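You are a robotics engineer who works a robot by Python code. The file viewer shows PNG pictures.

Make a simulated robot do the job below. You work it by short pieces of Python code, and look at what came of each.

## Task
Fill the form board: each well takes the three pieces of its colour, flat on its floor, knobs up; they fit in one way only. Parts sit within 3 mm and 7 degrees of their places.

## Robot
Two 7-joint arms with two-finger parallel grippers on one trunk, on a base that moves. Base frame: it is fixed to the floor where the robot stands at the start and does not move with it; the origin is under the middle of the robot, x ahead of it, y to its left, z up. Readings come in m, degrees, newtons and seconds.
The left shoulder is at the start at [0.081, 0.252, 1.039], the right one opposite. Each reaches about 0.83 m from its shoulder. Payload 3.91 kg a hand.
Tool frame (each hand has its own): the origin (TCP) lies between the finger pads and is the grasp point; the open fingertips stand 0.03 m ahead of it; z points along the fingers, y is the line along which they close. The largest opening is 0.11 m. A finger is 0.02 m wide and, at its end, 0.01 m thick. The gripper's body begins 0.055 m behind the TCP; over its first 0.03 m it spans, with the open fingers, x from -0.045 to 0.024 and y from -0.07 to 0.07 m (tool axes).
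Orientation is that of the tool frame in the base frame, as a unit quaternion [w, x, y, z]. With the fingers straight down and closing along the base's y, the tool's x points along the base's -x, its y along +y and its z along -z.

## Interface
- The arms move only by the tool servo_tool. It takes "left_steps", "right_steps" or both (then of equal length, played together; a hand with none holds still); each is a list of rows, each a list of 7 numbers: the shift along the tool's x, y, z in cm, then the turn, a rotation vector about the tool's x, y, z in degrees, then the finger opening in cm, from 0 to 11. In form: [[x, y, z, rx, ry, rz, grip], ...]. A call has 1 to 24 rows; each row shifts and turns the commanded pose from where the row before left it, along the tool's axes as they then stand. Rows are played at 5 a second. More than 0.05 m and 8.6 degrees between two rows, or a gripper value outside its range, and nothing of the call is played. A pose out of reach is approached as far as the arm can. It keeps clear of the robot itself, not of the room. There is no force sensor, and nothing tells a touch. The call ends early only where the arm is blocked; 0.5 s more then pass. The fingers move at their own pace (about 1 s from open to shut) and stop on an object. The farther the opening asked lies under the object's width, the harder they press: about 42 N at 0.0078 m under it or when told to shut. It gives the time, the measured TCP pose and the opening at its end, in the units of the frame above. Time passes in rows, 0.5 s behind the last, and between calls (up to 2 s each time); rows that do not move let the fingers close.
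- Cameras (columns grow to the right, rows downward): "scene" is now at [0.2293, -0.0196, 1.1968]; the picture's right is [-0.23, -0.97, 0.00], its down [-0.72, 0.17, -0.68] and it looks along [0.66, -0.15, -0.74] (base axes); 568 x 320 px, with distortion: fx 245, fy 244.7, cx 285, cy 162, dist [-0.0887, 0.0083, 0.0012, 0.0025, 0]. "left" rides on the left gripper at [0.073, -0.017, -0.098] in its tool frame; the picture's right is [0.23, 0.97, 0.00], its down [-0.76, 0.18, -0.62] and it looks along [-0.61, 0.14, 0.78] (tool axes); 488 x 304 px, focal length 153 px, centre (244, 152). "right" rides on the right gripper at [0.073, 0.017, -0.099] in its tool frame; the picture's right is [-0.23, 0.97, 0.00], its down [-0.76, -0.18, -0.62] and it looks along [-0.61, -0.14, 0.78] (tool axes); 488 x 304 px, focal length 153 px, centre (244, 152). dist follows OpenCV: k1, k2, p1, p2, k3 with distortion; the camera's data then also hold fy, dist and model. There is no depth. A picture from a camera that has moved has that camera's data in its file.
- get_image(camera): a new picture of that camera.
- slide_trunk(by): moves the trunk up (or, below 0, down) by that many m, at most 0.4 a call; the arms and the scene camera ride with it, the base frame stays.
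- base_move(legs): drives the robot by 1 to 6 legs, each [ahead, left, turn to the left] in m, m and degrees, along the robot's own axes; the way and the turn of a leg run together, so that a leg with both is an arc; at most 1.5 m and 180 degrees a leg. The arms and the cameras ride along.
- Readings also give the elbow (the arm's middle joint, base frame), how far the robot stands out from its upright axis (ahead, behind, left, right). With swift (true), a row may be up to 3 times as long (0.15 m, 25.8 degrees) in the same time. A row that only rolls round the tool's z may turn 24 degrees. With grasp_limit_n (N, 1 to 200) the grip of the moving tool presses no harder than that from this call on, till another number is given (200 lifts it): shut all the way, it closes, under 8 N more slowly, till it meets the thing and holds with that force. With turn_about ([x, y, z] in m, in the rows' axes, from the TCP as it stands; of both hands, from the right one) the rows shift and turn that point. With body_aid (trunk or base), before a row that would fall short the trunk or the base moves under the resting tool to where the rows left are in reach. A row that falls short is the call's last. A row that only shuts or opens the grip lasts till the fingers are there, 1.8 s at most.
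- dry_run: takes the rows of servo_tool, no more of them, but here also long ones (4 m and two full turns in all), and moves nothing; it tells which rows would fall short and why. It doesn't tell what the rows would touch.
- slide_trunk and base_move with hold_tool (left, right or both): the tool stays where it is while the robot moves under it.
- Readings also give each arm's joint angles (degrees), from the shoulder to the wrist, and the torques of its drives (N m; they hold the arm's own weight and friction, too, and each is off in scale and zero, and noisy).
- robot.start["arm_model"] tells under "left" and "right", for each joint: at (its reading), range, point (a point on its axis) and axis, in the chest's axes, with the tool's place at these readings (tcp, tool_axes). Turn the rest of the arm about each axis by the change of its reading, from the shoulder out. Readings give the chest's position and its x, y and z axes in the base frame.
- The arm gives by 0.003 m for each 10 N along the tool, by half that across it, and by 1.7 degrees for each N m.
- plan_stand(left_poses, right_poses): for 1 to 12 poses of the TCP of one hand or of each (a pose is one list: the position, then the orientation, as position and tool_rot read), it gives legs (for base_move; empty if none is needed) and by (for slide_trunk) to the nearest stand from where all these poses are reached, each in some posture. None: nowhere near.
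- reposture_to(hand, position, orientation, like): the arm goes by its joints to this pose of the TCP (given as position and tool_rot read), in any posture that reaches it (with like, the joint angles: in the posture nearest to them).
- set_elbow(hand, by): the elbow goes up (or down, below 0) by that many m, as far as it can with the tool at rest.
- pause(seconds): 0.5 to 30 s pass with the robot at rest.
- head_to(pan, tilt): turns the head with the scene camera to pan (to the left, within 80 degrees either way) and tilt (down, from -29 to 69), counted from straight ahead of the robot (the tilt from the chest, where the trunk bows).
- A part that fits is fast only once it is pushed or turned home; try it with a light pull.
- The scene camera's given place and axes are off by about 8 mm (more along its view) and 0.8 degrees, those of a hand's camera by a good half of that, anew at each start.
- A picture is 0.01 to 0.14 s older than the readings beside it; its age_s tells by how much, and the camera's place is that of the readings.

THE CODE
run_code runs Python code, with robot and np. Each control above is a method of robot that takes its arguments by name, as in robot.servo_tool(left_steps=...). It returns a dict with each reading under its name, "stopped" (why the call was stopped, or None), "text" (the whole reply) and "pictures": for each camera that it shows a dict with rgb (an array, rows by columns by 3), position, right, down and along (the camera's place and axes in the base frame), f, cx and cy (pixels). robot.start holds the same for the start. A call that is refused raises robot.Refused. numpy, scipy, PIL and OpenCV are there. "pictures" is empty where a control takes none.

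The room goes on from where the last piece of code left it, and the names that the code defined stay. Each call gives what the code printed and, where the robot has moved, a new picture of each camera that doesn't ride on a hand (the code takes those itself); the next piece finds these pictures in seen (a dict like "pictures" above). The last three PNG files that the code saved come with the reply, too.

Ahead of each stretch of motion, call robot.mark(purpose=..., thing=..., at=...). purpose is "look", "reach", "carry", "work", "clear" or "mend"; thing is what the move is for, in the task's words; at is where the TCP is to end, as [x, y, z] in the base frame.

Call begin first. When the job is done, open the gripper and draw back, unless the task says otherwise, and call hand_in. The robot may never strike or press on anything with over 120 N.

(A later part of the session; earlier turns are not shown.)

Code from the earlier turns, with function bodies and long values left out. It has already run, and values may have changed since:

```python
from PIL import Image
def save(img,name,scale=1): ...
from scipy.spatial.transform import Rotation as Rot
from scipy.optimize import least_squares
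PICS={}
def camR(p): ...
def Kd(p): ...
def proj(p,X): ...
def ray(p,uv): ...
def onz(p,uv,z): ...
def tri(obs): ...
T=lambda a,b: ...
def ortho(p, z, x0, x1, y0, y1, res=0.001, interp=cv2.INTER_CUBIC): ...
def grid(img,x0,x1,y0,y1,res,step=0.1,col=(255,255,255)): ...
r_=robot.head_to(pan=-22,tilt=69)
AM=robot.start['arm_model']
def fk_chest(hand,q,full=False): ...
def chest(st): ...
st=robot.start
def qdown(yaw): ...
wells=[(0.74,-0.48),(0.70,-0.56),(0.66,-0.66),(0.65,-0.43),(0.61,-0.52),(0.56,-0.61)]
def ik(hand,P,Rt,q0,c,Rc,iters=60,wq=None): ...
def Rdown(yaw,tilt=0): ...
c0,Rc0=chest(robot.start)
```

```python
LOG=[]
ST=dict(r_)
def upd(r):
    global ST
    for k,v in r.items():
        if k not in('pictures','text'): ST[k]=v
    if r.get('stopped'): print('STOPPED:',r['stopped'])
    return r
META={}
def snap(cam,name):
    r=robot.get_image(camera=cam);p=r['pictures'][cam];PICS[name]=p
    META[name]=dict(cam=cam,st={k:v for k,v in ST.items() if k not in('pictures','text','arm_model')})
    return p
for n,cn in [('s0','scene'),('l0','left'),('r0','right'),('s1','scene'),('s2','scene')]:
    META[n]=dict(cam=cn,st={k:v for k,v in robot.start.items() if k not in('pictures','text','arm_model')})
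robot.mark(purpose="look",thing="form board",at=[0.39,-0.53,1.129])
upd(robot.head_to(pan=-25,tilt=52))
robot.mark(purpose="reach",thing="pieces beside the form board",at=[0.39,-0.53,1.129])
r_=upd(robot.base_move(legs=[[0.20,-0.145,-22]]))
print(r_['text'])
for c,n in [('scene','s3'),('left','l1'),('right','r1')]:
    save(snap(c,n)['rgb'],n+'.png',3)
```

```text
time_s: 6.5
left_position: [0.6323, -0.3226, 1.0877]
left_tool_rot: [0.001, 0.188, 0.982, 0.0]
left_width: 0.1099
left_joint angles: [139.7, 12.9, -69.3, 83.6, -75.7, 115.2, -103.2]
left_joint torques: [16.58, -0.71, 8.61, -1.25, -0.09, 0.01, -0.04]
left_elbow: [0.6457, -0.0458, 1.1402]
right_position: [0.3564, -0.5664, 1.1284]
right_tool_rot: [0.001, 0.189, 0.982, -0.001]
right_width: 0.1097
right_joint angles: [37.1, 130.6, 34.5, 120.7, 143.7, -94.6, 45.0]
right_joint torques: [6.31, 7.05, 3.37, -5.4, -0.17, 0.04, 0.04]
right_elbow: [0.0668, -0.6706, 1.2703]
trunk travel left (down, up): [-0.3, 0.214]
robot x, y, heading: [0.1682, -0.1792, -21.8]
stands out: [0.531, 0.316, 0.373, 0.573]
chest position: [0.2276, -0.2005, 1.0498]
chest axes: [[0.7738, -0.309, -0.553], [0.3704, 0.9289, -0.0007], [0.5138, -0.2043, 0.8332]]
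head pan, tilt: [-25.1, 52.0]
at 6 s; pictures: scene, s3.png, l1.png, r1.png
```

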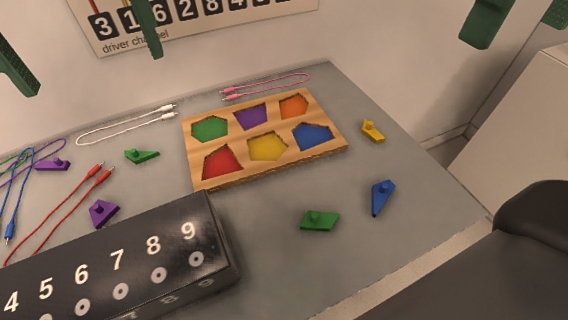

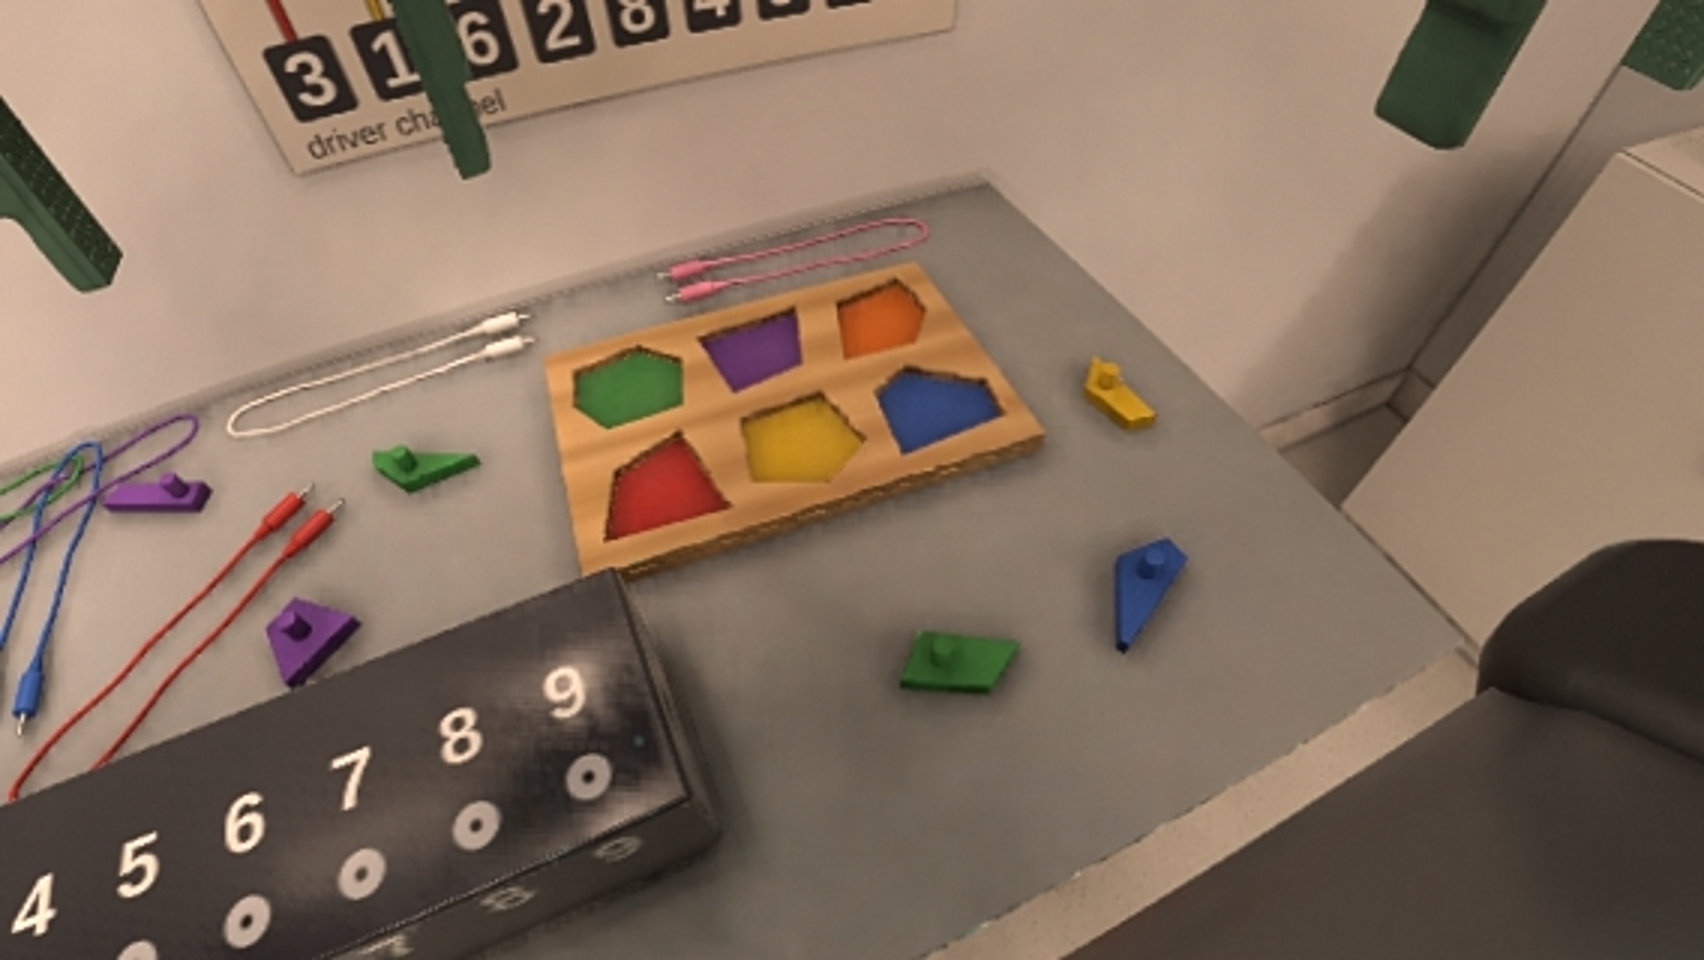

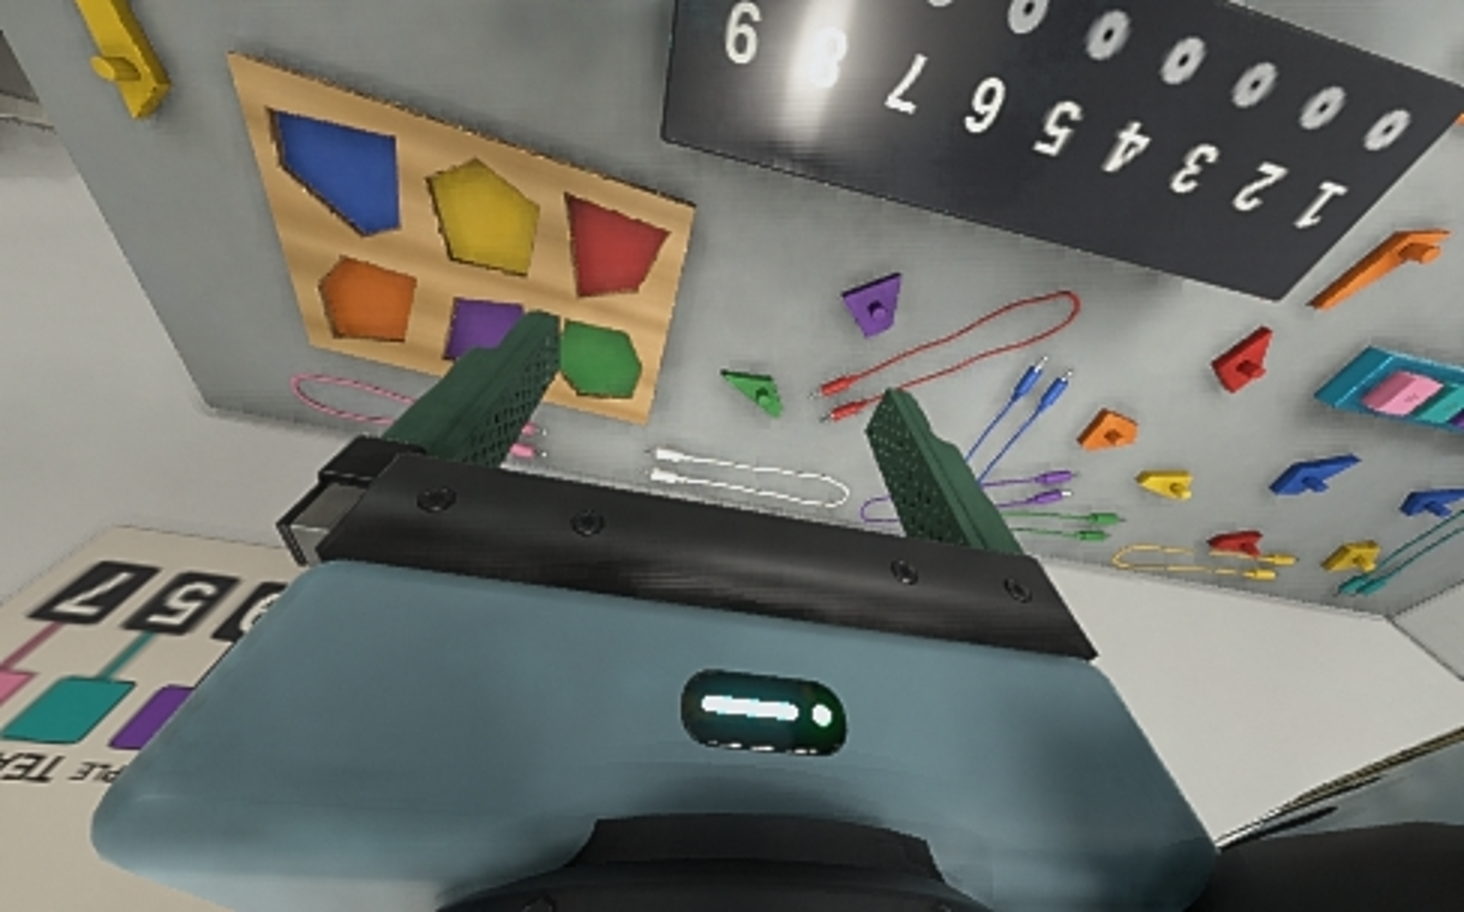

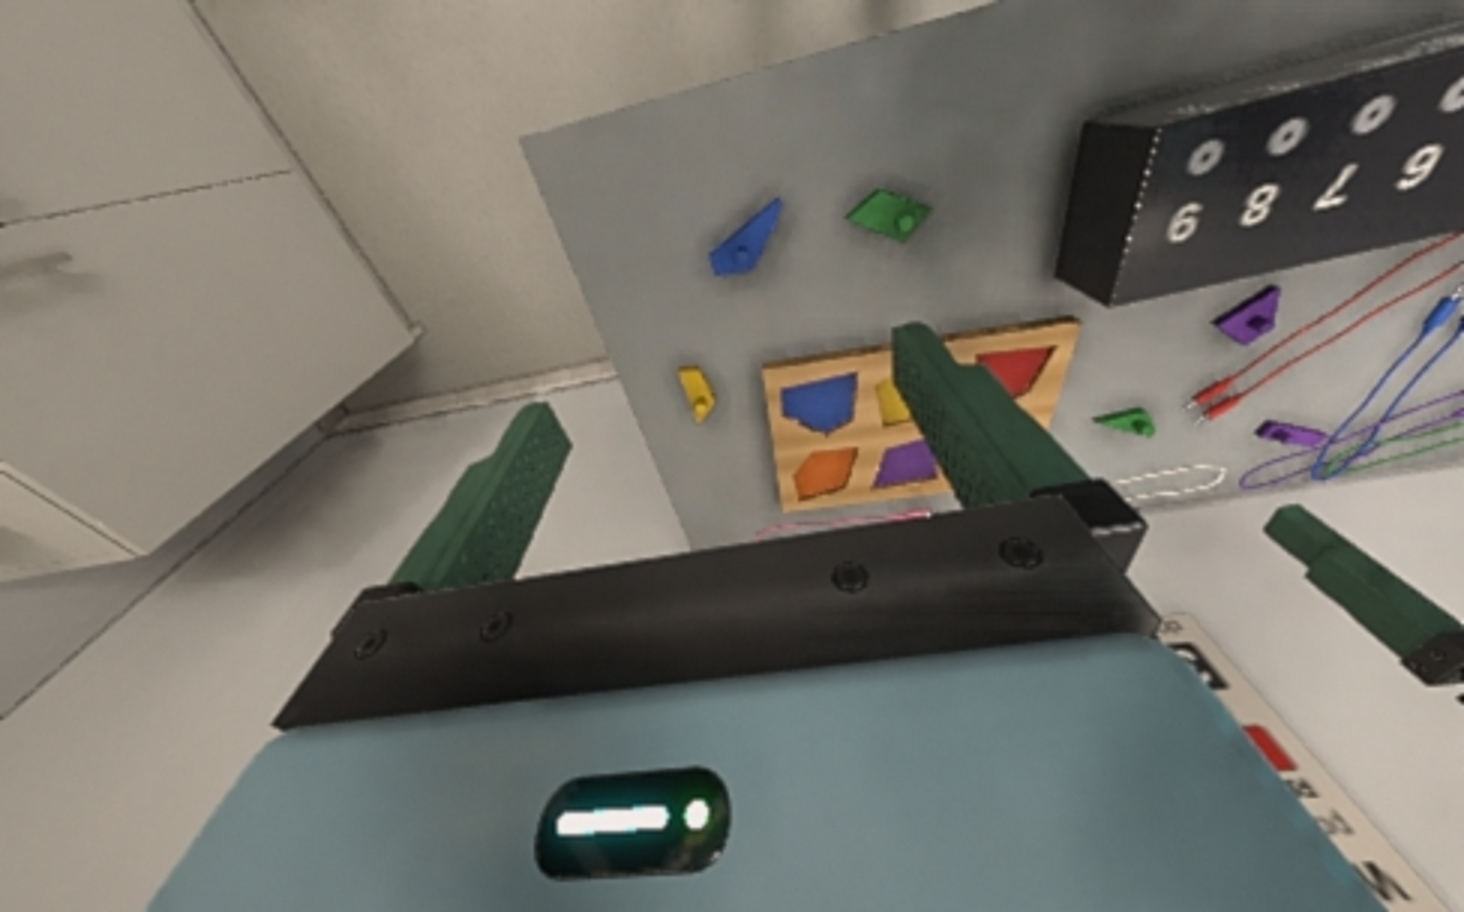

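```python
def Rq(q): return Rot.from_quat([q[1],q[2],q[3],q[0]]).as_matrix()
np.set_printoptions(precision=4,suppress=True,linewidth=160)
for n in ['l0','l1','r0','r1']:
    p=PICS[n];m=META[n];h=m['cam'];s_=m['st']
    Rt=Rq(s_[h+'_tool_rot']);P=np.array(s_[h+'_position'])
    print(n,Rt.T@(p['position']-P),Rot.from_matrix(Rt.T@camR(p)).as_rotvec(degrees=True))
    c,Rc=chest(s_);Pf,Rf=fk_chest(h,s_[h+'_joint angles']);Pf=Rc@Pf+c;Rf=Rc@Rf
    print('   fk',Rf.T@(p['position']-Pf),Rot.from_matrix(Rf.T@camR(p)).as_rotvec(degrees=True))
def inrob(s_,X):
    x,y,h=s_['robot x, y, heading'];return Rot.from_euler('z',-h,degrees=True).apply(np.array(X)-[x,y,0])
for n in ['l0','l1','r0','r1']: print(n,inrob(META[n]['st'],PICS[n]['position']))
print(np.linalg.norm(PICS['l0']['position']-PICS['r0']['position']),np.linalg.norm(PICS['l1']['position']-PICS['r1']['position']))
a=robot.get_image(camera='right')['pictures']['right'];print(a['position'],PICS['r1']['position'],np.abs(a['rgb'].astype(int)-PICS['r1']['rgb']).mean())
a=robot.get_image(camera='left')['pictures']['left'];print(a['position'],PICS['l1']['position'],np.abs(a['rgb'].astype(int)-PICS['l1']['rgb']).mean())
a=robot.get_image(camera='scene')['pictures']['scene'];print(a['position'],PICS['s3']['position'],np.abs(a['rgb'].astype(int)-PICS['s3']['rgb']).mean())
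def crop(n,x0,y0,x1,y1,sc,name=None,interp=Image.BICUBIC):
    im=Image.fromarray(PICS[n]['rgb'][y0:y1,x0:x1]).resize(((x1-x0)*sc,(y1-y0)*sc),interp)
    if name: im.save(name)
    return np.array(im)
crop('s3',170,75,400,240,7,'c1.png');crop('l1',60,5,310,150,6,'c2.png');crop('r1',215,50,450,180,7,'c3.png');
```

```text
l0 [ 0.0754 -0.017  -0.0983] [-32.5496 -25.7097  73.6383]
   fk [ 0.0747 -0.0166 -0.1001] [-32.471  -25.7585  73.7407]
l1 [ 0.0714 -0.0161 -0.0983] [-32.4193 -25.787   73.8629]
   fk [ 0.0729 -0.0178 -0.0978] [-32.4672 -25.7952  73.795 ]
r0 [ 0.071   0.0167 -0.0966] [-27.3123 -34.5193  98.9524]
   fk [ 0.072   0.0172 -0.0991] [-27.4179 -34.5576  98.7971]
r1 [ 0.073   0.0171 -0.0992] [-27.4427 -34.4601  98.7624]
   fk [ 0.0731  0.0161 -0.099 ] [-27.4539 -34.5782  98.7445]
l0 [0.4142 0.0194 1.1864]
l1 [0.4126 0.023  1.1859]
r0 [ 0.2496 -0.2759  1.2257]
r1 [ 0.2453 -0.2724  1.2274]
0.3403523762220561 0.3419556403979908
[ 0.2948 -0.5232  1.2274] [ 0.2948 -0.5232  1.2274] 3.3809273439746907
[ 0.5598 -0.3111  1.1859] [ 0.5598 -0.3111  1.1859] 3.6845745254529767
[ 0.3583 -0.2905  1.1902] [ 0.3583 -0.2905  1.1902] 0.819078271713615
at 6 s; pictures: c1.png, c2.png, c3.png
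```

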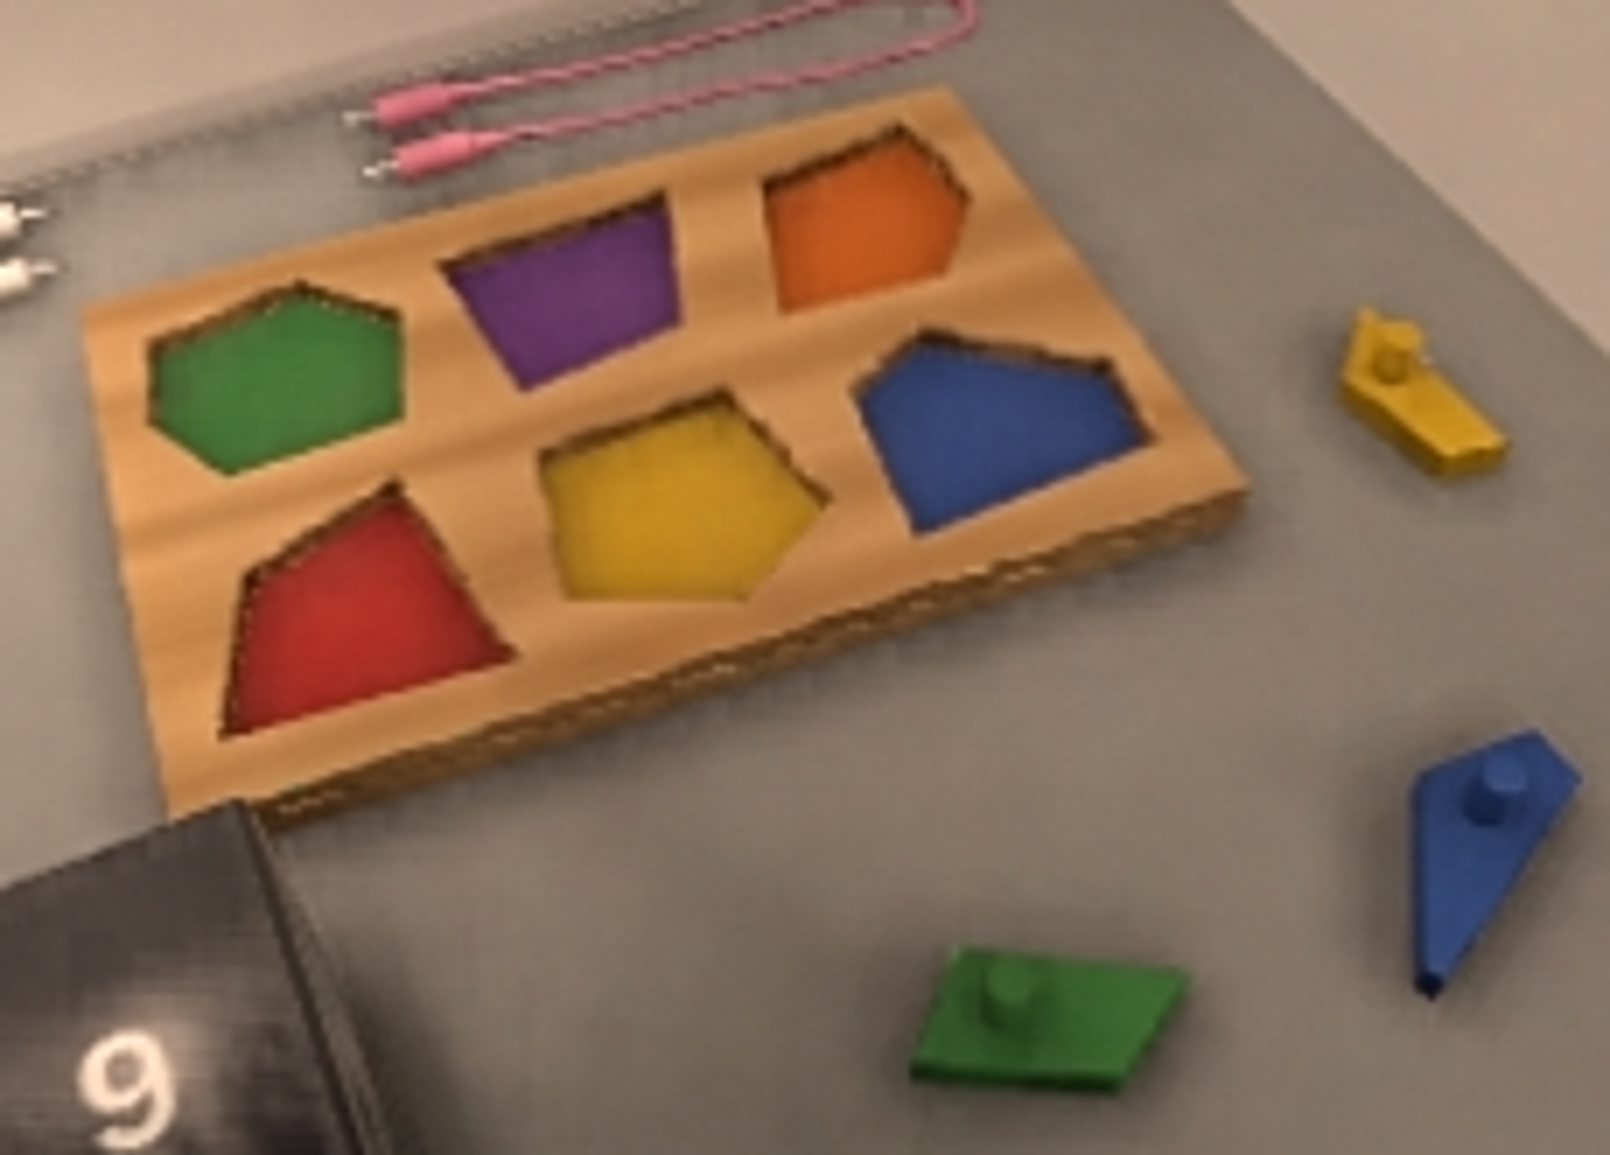

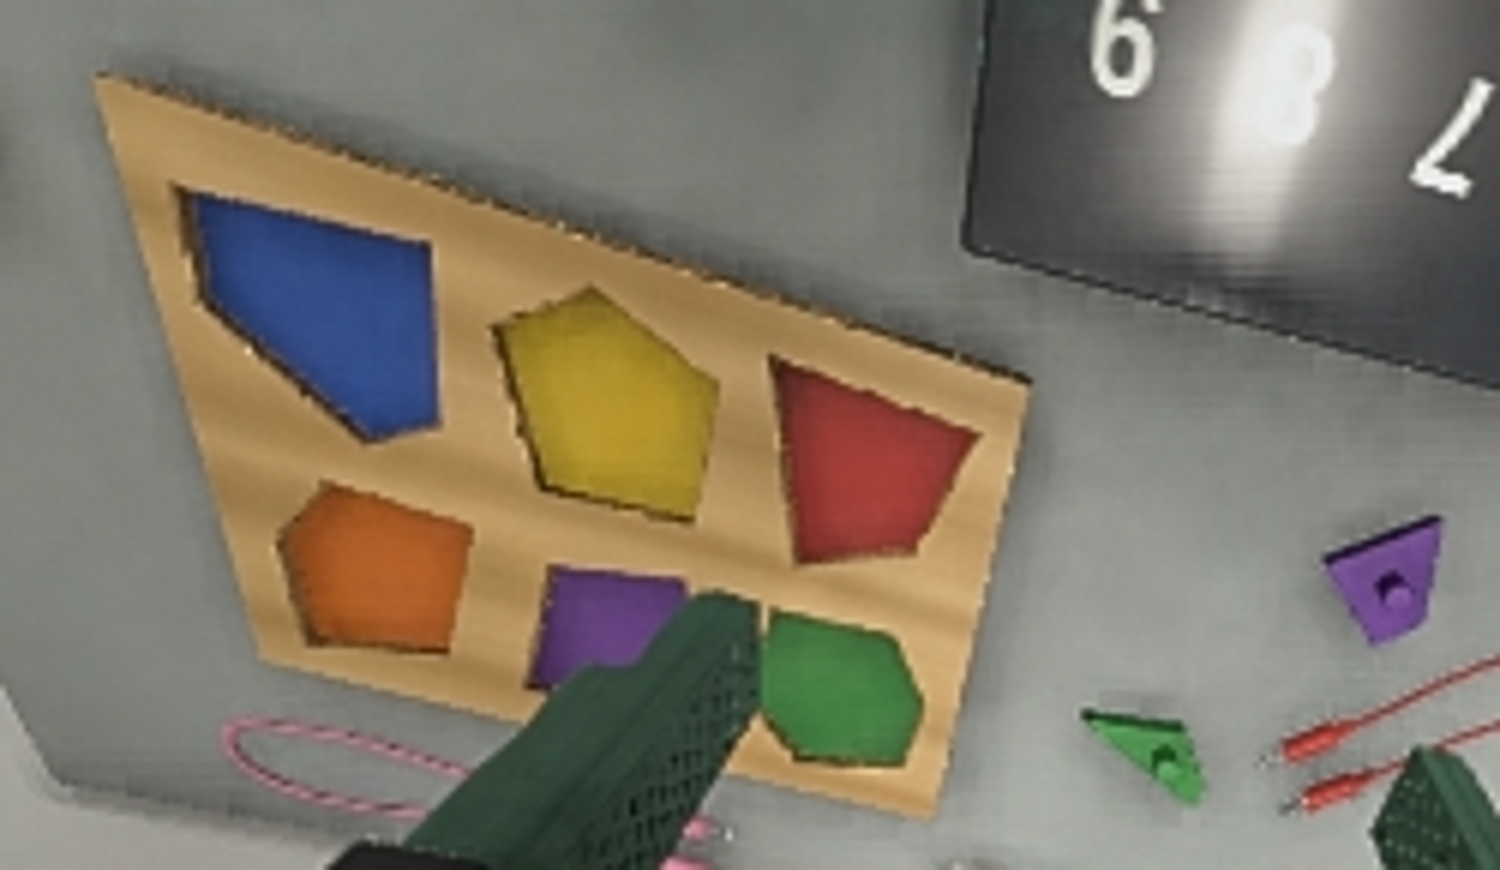

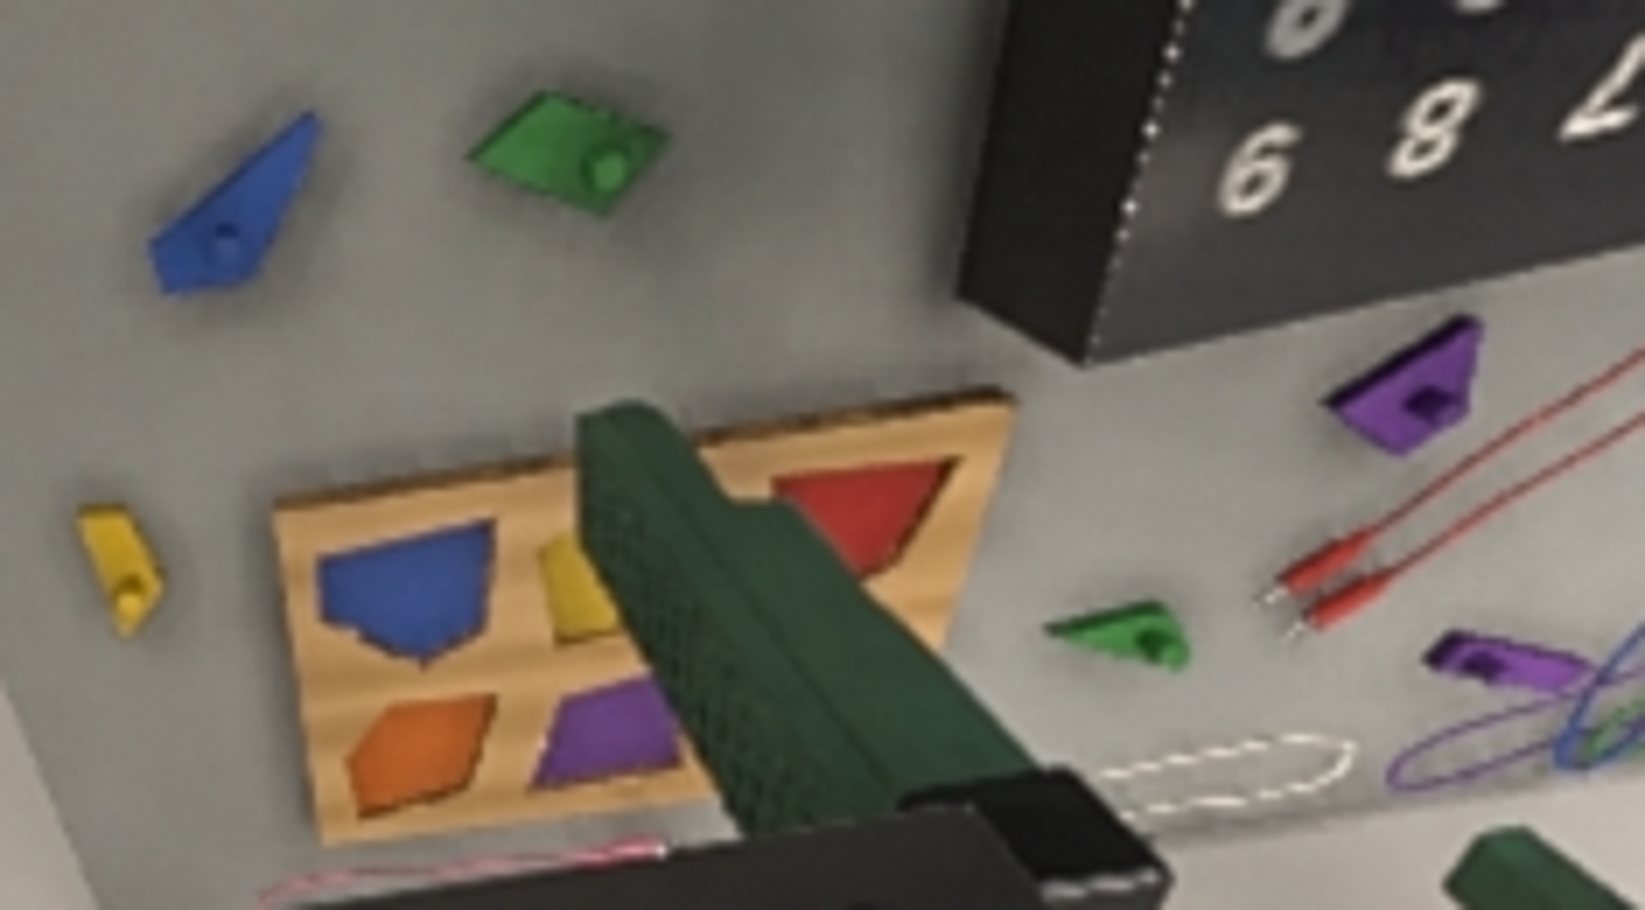

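```python
# pixel-index coordinates: centre of pixel i is i
C=lambda x0,y0,sc:(lambda a,b:np.array([x0+a/sc-0.5,y0+b/sc-0.5]))
c1,c2,c3=C(170,75,7),C(60,5,6),C(215,50,7);T=C(0,0,3)
OBS=[]
def add(pt,**kw):
    for n,uv in kw.items():
        if uv is not None: OBS.append((pt,n,uv))
W={'green':[((148,345),(905,768),None),((300,281),(795,762),None),((403,318),None,None),((405,415),(770,607),None),((230,477),(895,636),None),((148,425),(924,702),None)],
'purple':[((437,265),None,None),((668,189),(527,688),(530,789)),((683,325),(550,565),(566,694)),((524,392),(687,578),None)],
'orange':[((762,183),(450,654),(470,789)),((900,124),(307,646),(360,819)),((971,197),(277,541),(346,763)),((945,272),(323,481),(388,703)),((783,316),(474,527),(497,694))],
'red':[((241,577),(916,554),(900,566)),((396,477),(796,566),None),((518,657),(769,354),(772,480)),((219,741),(982,435),(960,457))],
'yellow':[((537,455),(695,523),None),((724,387),(540,490),(556,646)),((832,499),(490,327),(538,547)),((750,601),(592,285),None),((563,600),(720,385),None)],
'blue':[((850,387),(441,427),(487,629)),((923,326),(371,444),(423,666)),((1108,358),(199,300),(321,621)),((1157,440),(173,185),(318,557)),((917,537),(432,243),(496,518))],
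'board':[((82,306),(935,820),None),((945,85),(262,658),(324,845)),((1250,488),(95,77),(273,510)),(None,(1030,385),(1016,403))]}
for k,L in W.items():
    for i,(a,b,c) in enumerate(L):
        add(('B',k,i),s3=a and c1(*a),l1=b and c2(*b),r1=c and c3(*c))
add(('B','board',0),s0=T(1133,252),l0=T(213,436));add(('B','board',2),s0=T(1536,437))
add(('B','red',2),l0=T(79,222),r0=T(663,492));add(('B','red',3),l0=T(203,288),r0=T(723,502));add(('B','blue',3),s0=T(1507,415));add(('B','yellow',3),s0=T(1345,398),r0=T(612,483))
J={'s0':[(600,391),(667,396),(737,402),(808,408),(882,414),(957,421),(1033,427),(1110,434),(1187,441)],
'l0':[(711,424),(664,399),(611,370),None,(489,303),(421,265),(343,222),(256,173),(158,120)],
'r0':[(1131,471),(1092,467),None,None,None,(914,447),(868,442),(821,437),(773,432)],
's1':[(1270,440),(1335,488),(1406,541),(1484,600),(1568,665),(1660,735),None,None,None],
's2':[(439,63),(516,56),(596,50),(678,45),(761,41),(846,38),(930,37),(1013,36),(1097,37)],
's3':[None]*5+[(247,921),(362,873),(476,825),(589,777)],
'l1':[(1386,130),(1322,107),(1254,85),(1183,60),(1107,36),None,None,None,None],
'r1':[None]*6+[(1373,114),(1287,135),(1205,157)]}
def ringc(n,uv,rad):
    g=PICS[n]['rgb'].astype(float).mean(2)
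    uv=np.array(uv)
    for _ in range(3):
        Y,X=np.mgrid[:g.shape[0],:g.shape[1]];m=(X-uv[0])**2+(Y-uv[1])**2<rad**2
        v=g[m];lo,hi=np.percentile(v,15),np.percentile(v,95);w=np.clip((v-lo)/(hi-lo)-0.2,0,0.6)
        uv=np.array([(X[m]*w).sum(),(Y[m]*w).sum()])/w.sum()
    return uv
for n,L in J.items():
    for i,a in enumerate(L):
        if a:
            uv=T(*a);u2=ringc(n,uv,dict(s3=11,l1=10,r1=9,l0=9,s1=9).get(n,7.5))
            OBS.append((('J',i),n,u2 if np.linalg.norm(u2-uv)<0.8 else uv))
add(('T','cornerR'),r0=T(256,201),r1=T(521,136),s3=T(1468,643))
add(('T','cornerFR'),s3=T(988,181),l1=T(206,410),s0=T(1530,265))
add(('T','cornerL'),s0=T(320,545),l0=T(928,408),r0=T(1305,372),s1=T(941,404))
add(('P','boxFRtop'),s3=T(613,568),l1=T(662,139),r1=T(1111,305),s0=T(1214,355),r0=T(725,496),l0=T(104,235))
add(('P','boxFLtop'),l1=T(1279,301),s0=T(604,310),s1=T(1312,366))
add(('T','boxNRb'),s0=T(1212,554),s2=T(1125,170),r1=T(1085,124),r0=T(740,367),l0=T(200,36))
add(('T','boxNLb'),s0=T(568,491),s2=T(440,193),s1=T(1167,502),l0=T(758,380))
MOUNT={c:np.zeros(6) for c in ['scene','left','right']}
DP={}
def cam(n,mount=None,dp=None):
    p=PICS[n];m=MOUNT[META[n]['cam']] if mount is None else mount
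    d=DP.get(n,np.zeros(6)) if dp is None else dp
    R=camR(p);pos=p['position']+R@m[:3]+d[:3]
    R=Rot.from_rotvec(d[3:]).as_matrix()@R@Rot.from_rotvec(m[3:]).as_matrix()
    q=dict(p);q.update(position=pos,right=R[:,0],down=R[:,1],along=R[:,2])
    if META[n]['cam']!='scene': q.update(cx=p['cx']-0.5,cy=p['cy']-0.5)
    return q
names=sorted({o[1] for o in OBS});pts=sorted({o[0] for o in OBS},key=str)
X0={}
for k in pts:
    ob=[(PICS[n],uv) for kk,n,uv in OBS if kk==k]
    X0[k]=tri(ob)[0] if len(ob)>1 else onz(ob[0][0],ob[0][1],0.83)[0]
def unpack(x):
    M={c:x[6*i:6*i+6] for i,c in enumerate(['scene','left','right'])}
    D={n:x[18+6*i:24+6*i] for i,n in enumerate(names)};o=18+6*len(names)
    z=dict(B=x[o],J=x[o+1],T=x[o+2],P=x[o+1]);o+=3
    X={k:np.array([x[o+2*i],x[o+2*i+1],z[k[0]]]) for i,k in enumerate(pts)}
    return M,D,X,z
def res(x):
    M,D,X,z=unpack(x);r=[]
    for n in names:
        q=cam(n,M[META[n]['cam']],D[n]);oo=[o for o in OBS if o[1]==n]
        r.append(((proj(q,np.array([X[o[0]] for o in oo]))-np.array([o[2] for o in oo]))/np.array([0.25 if o[0][0]=='J' else 0.45 for o in oo])[:,None]).ravel())
    for c,sg in [('scene',(0.006,0.5)),('left',(0.003,0.3)),('right',(0.003,0.3))]:
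        r.append(M[c]/np.r_[[sg[0]]*3,[np.radians(sg[1])]*3])
    for n in names: r.append(D[n]/np.r_[[0.001]*3,[np.radians(0.1)]*3])
    return np.concatenate(r)
x0=np.r_[np.zeros(18+6*len(names)),0.83,0.88,0.82,np.concatenate([X0[k][:2] for k in pts])]
sol=least_squares(res,x0,loss='soft_l1',x_scale=0.001,max_nfev=40)
M,D,X,z=unpack(sol.x);print(z,sol.cost,len(sol.fun))
cov=np.linalg.inv(sol.jac.T@sol.jac);sd=np.sqrt(np.diag(cov))
for i,c in enumerate(M): print(c,M[c][:3]*1e3,np.degrees(M[c][3:]),sd[6*i:6*i+3]*1e3,np.degrees(sd[6*i+3:6*i+6]))
print(sd[18+6*len(names):][:3])
MOUNT.update(M);DP.update(D)
for k,n,uv in OBS:
    e=proj(cam(n),X[k])-uv
    if np.linalg.norm(e)>1: print(k,n,e)
for n in names: print(n,D[n][:3]*1e3,np.degrees(D[n][3:]))
print([np.linalg.norm(X[('J',i+1)]-X[('J',i)]).round(4) for i in range(8)])
for k in pts:
    if k[0] in'TP' or k[1]=='board': print(k,X[k])
XB=X
```

```text
{'B': np.float64(0.8129705316342641), 'J': np.float64(0.8749665500397968), 'T': np.float64(0.7990314668045031), 'P': np.float64(0.8749665500397968)} 81.19542728605242 408
scene [ 4.5268  4.8306 21.9612] [-0.0185 -0.4343  0.3207] [1.5643 1.9563 2.6147] [0.1284 0.1307 0.1353]
left [ 0.3601  3.7218 -7.0223] [-0.2874  0.1998 -0.0969] [1.6915 2.4373 3.0311] [0.2143 0.138  0.15  ]
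right [ 3.2125 -1.6394 -0.756 ] [-0.0442  0.1636  0.0512] [1.7764 2.2679 2.4905] [0.1835 0.1655 0.1492]
[0.0038 0.0035 0.0038]
('B', 'red', 2) l1 [0.3489 0.9674]
('B', 'blue', 1) l1 [-1.2788  0.0153]
('T', 'cornerFR') l1 [-0.1804 -1.1949]
('T', 'cornerFR') s0 [-1.1145 -0.2853]
('T', 'cornerL') r0 [3.4695 0.9802]
('T', 'cornerL') s1 [1.8996 1.0346]
('P', 'boxFRtop') r0 [0.1722 1.0695]
l0 [ 0.6446  0.357  -0.2019] [-0.0142 -0.0612 -0.0453]
l1 [-0.7708 -0.0733  0.7481] [0.0396 0.0197 0.0765]
r0 [-0.3366  0.3491  0.4959] [0.0527 0.0233 0.0239]
r1 [ 0.1729 -0.1254 -0.5468] [-0.0455 -0.0173 -0.018 ]
s0 [-1.046  -0.0542 -0.0558] [ 0.0061 -0.0228  0.0585]
s1 [ 0.0699 -0.1252 -0.6208] [-0.0318  0.0159 -0.0265]
s2 [ 0.4833 -0.1007  0.2881] [ 0.0268 -0.0584 -0.0047]
s3 [ 0.4837 -0.1933 -0.0594] [ 0.0033  0.0386 -0.0355]
[np.float64(0.046), np.float64(0.0463), np.float64(0.046), np.float64(0.0462), np.float64(0.0462), np.float64(0.046), np.float64(0.046), np.float64(0.0462)]
('B', 'board', 0) [ 0.8084 -0.4341  0.813 ]
('B', 'board', 1) [ 0.6806 -0.7068  0.813 ]
('B', 'board', 2) [ 0.4954 -0.6191  0.813 ]
('B', 'board', 3) [ 0.6232 -0.3479  0.813 ]
('P', 'boxFLtop') [0.7298 0.0554 0.875 ]
('P', 'boxFRtop') [ 0.5742 -0.3525  0.875 ]
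('T', 'boxNLb') [0.6221 0.0979 0.799 ]
('T', 'boxNRb') [ 0.465  -0.3126  0.799 ]
('T', 'cornerFR') [ 0.7302 -0.8759  0.799 ]
('T', 'cornerL') [0.6129 0.2749 0.799 ]
('T', 'cornerR') [ 0.227  -0.6666  0.799 ]
at 6 s; pictures: none, as the robot has not moved
```

```python
ZT=0.799;ZB=0.813
b=(0.33,1.0,-0.80,-0.08)
for n in ['s3','l1']:
    save(grid(ortho(cam(n),0.811,*b,0.0005),*b,0.0005),'o_'+n+'.png')
b=(0.68,1.25,-0.05,0.72)
save(grid(ortho(cam('s1'),0.807,*b,0.0005),*b,0.0005),'o_s1.png')
```

```text
at 6 s; pictures: o_s3.png, o_l1.png, o_s1.png
```

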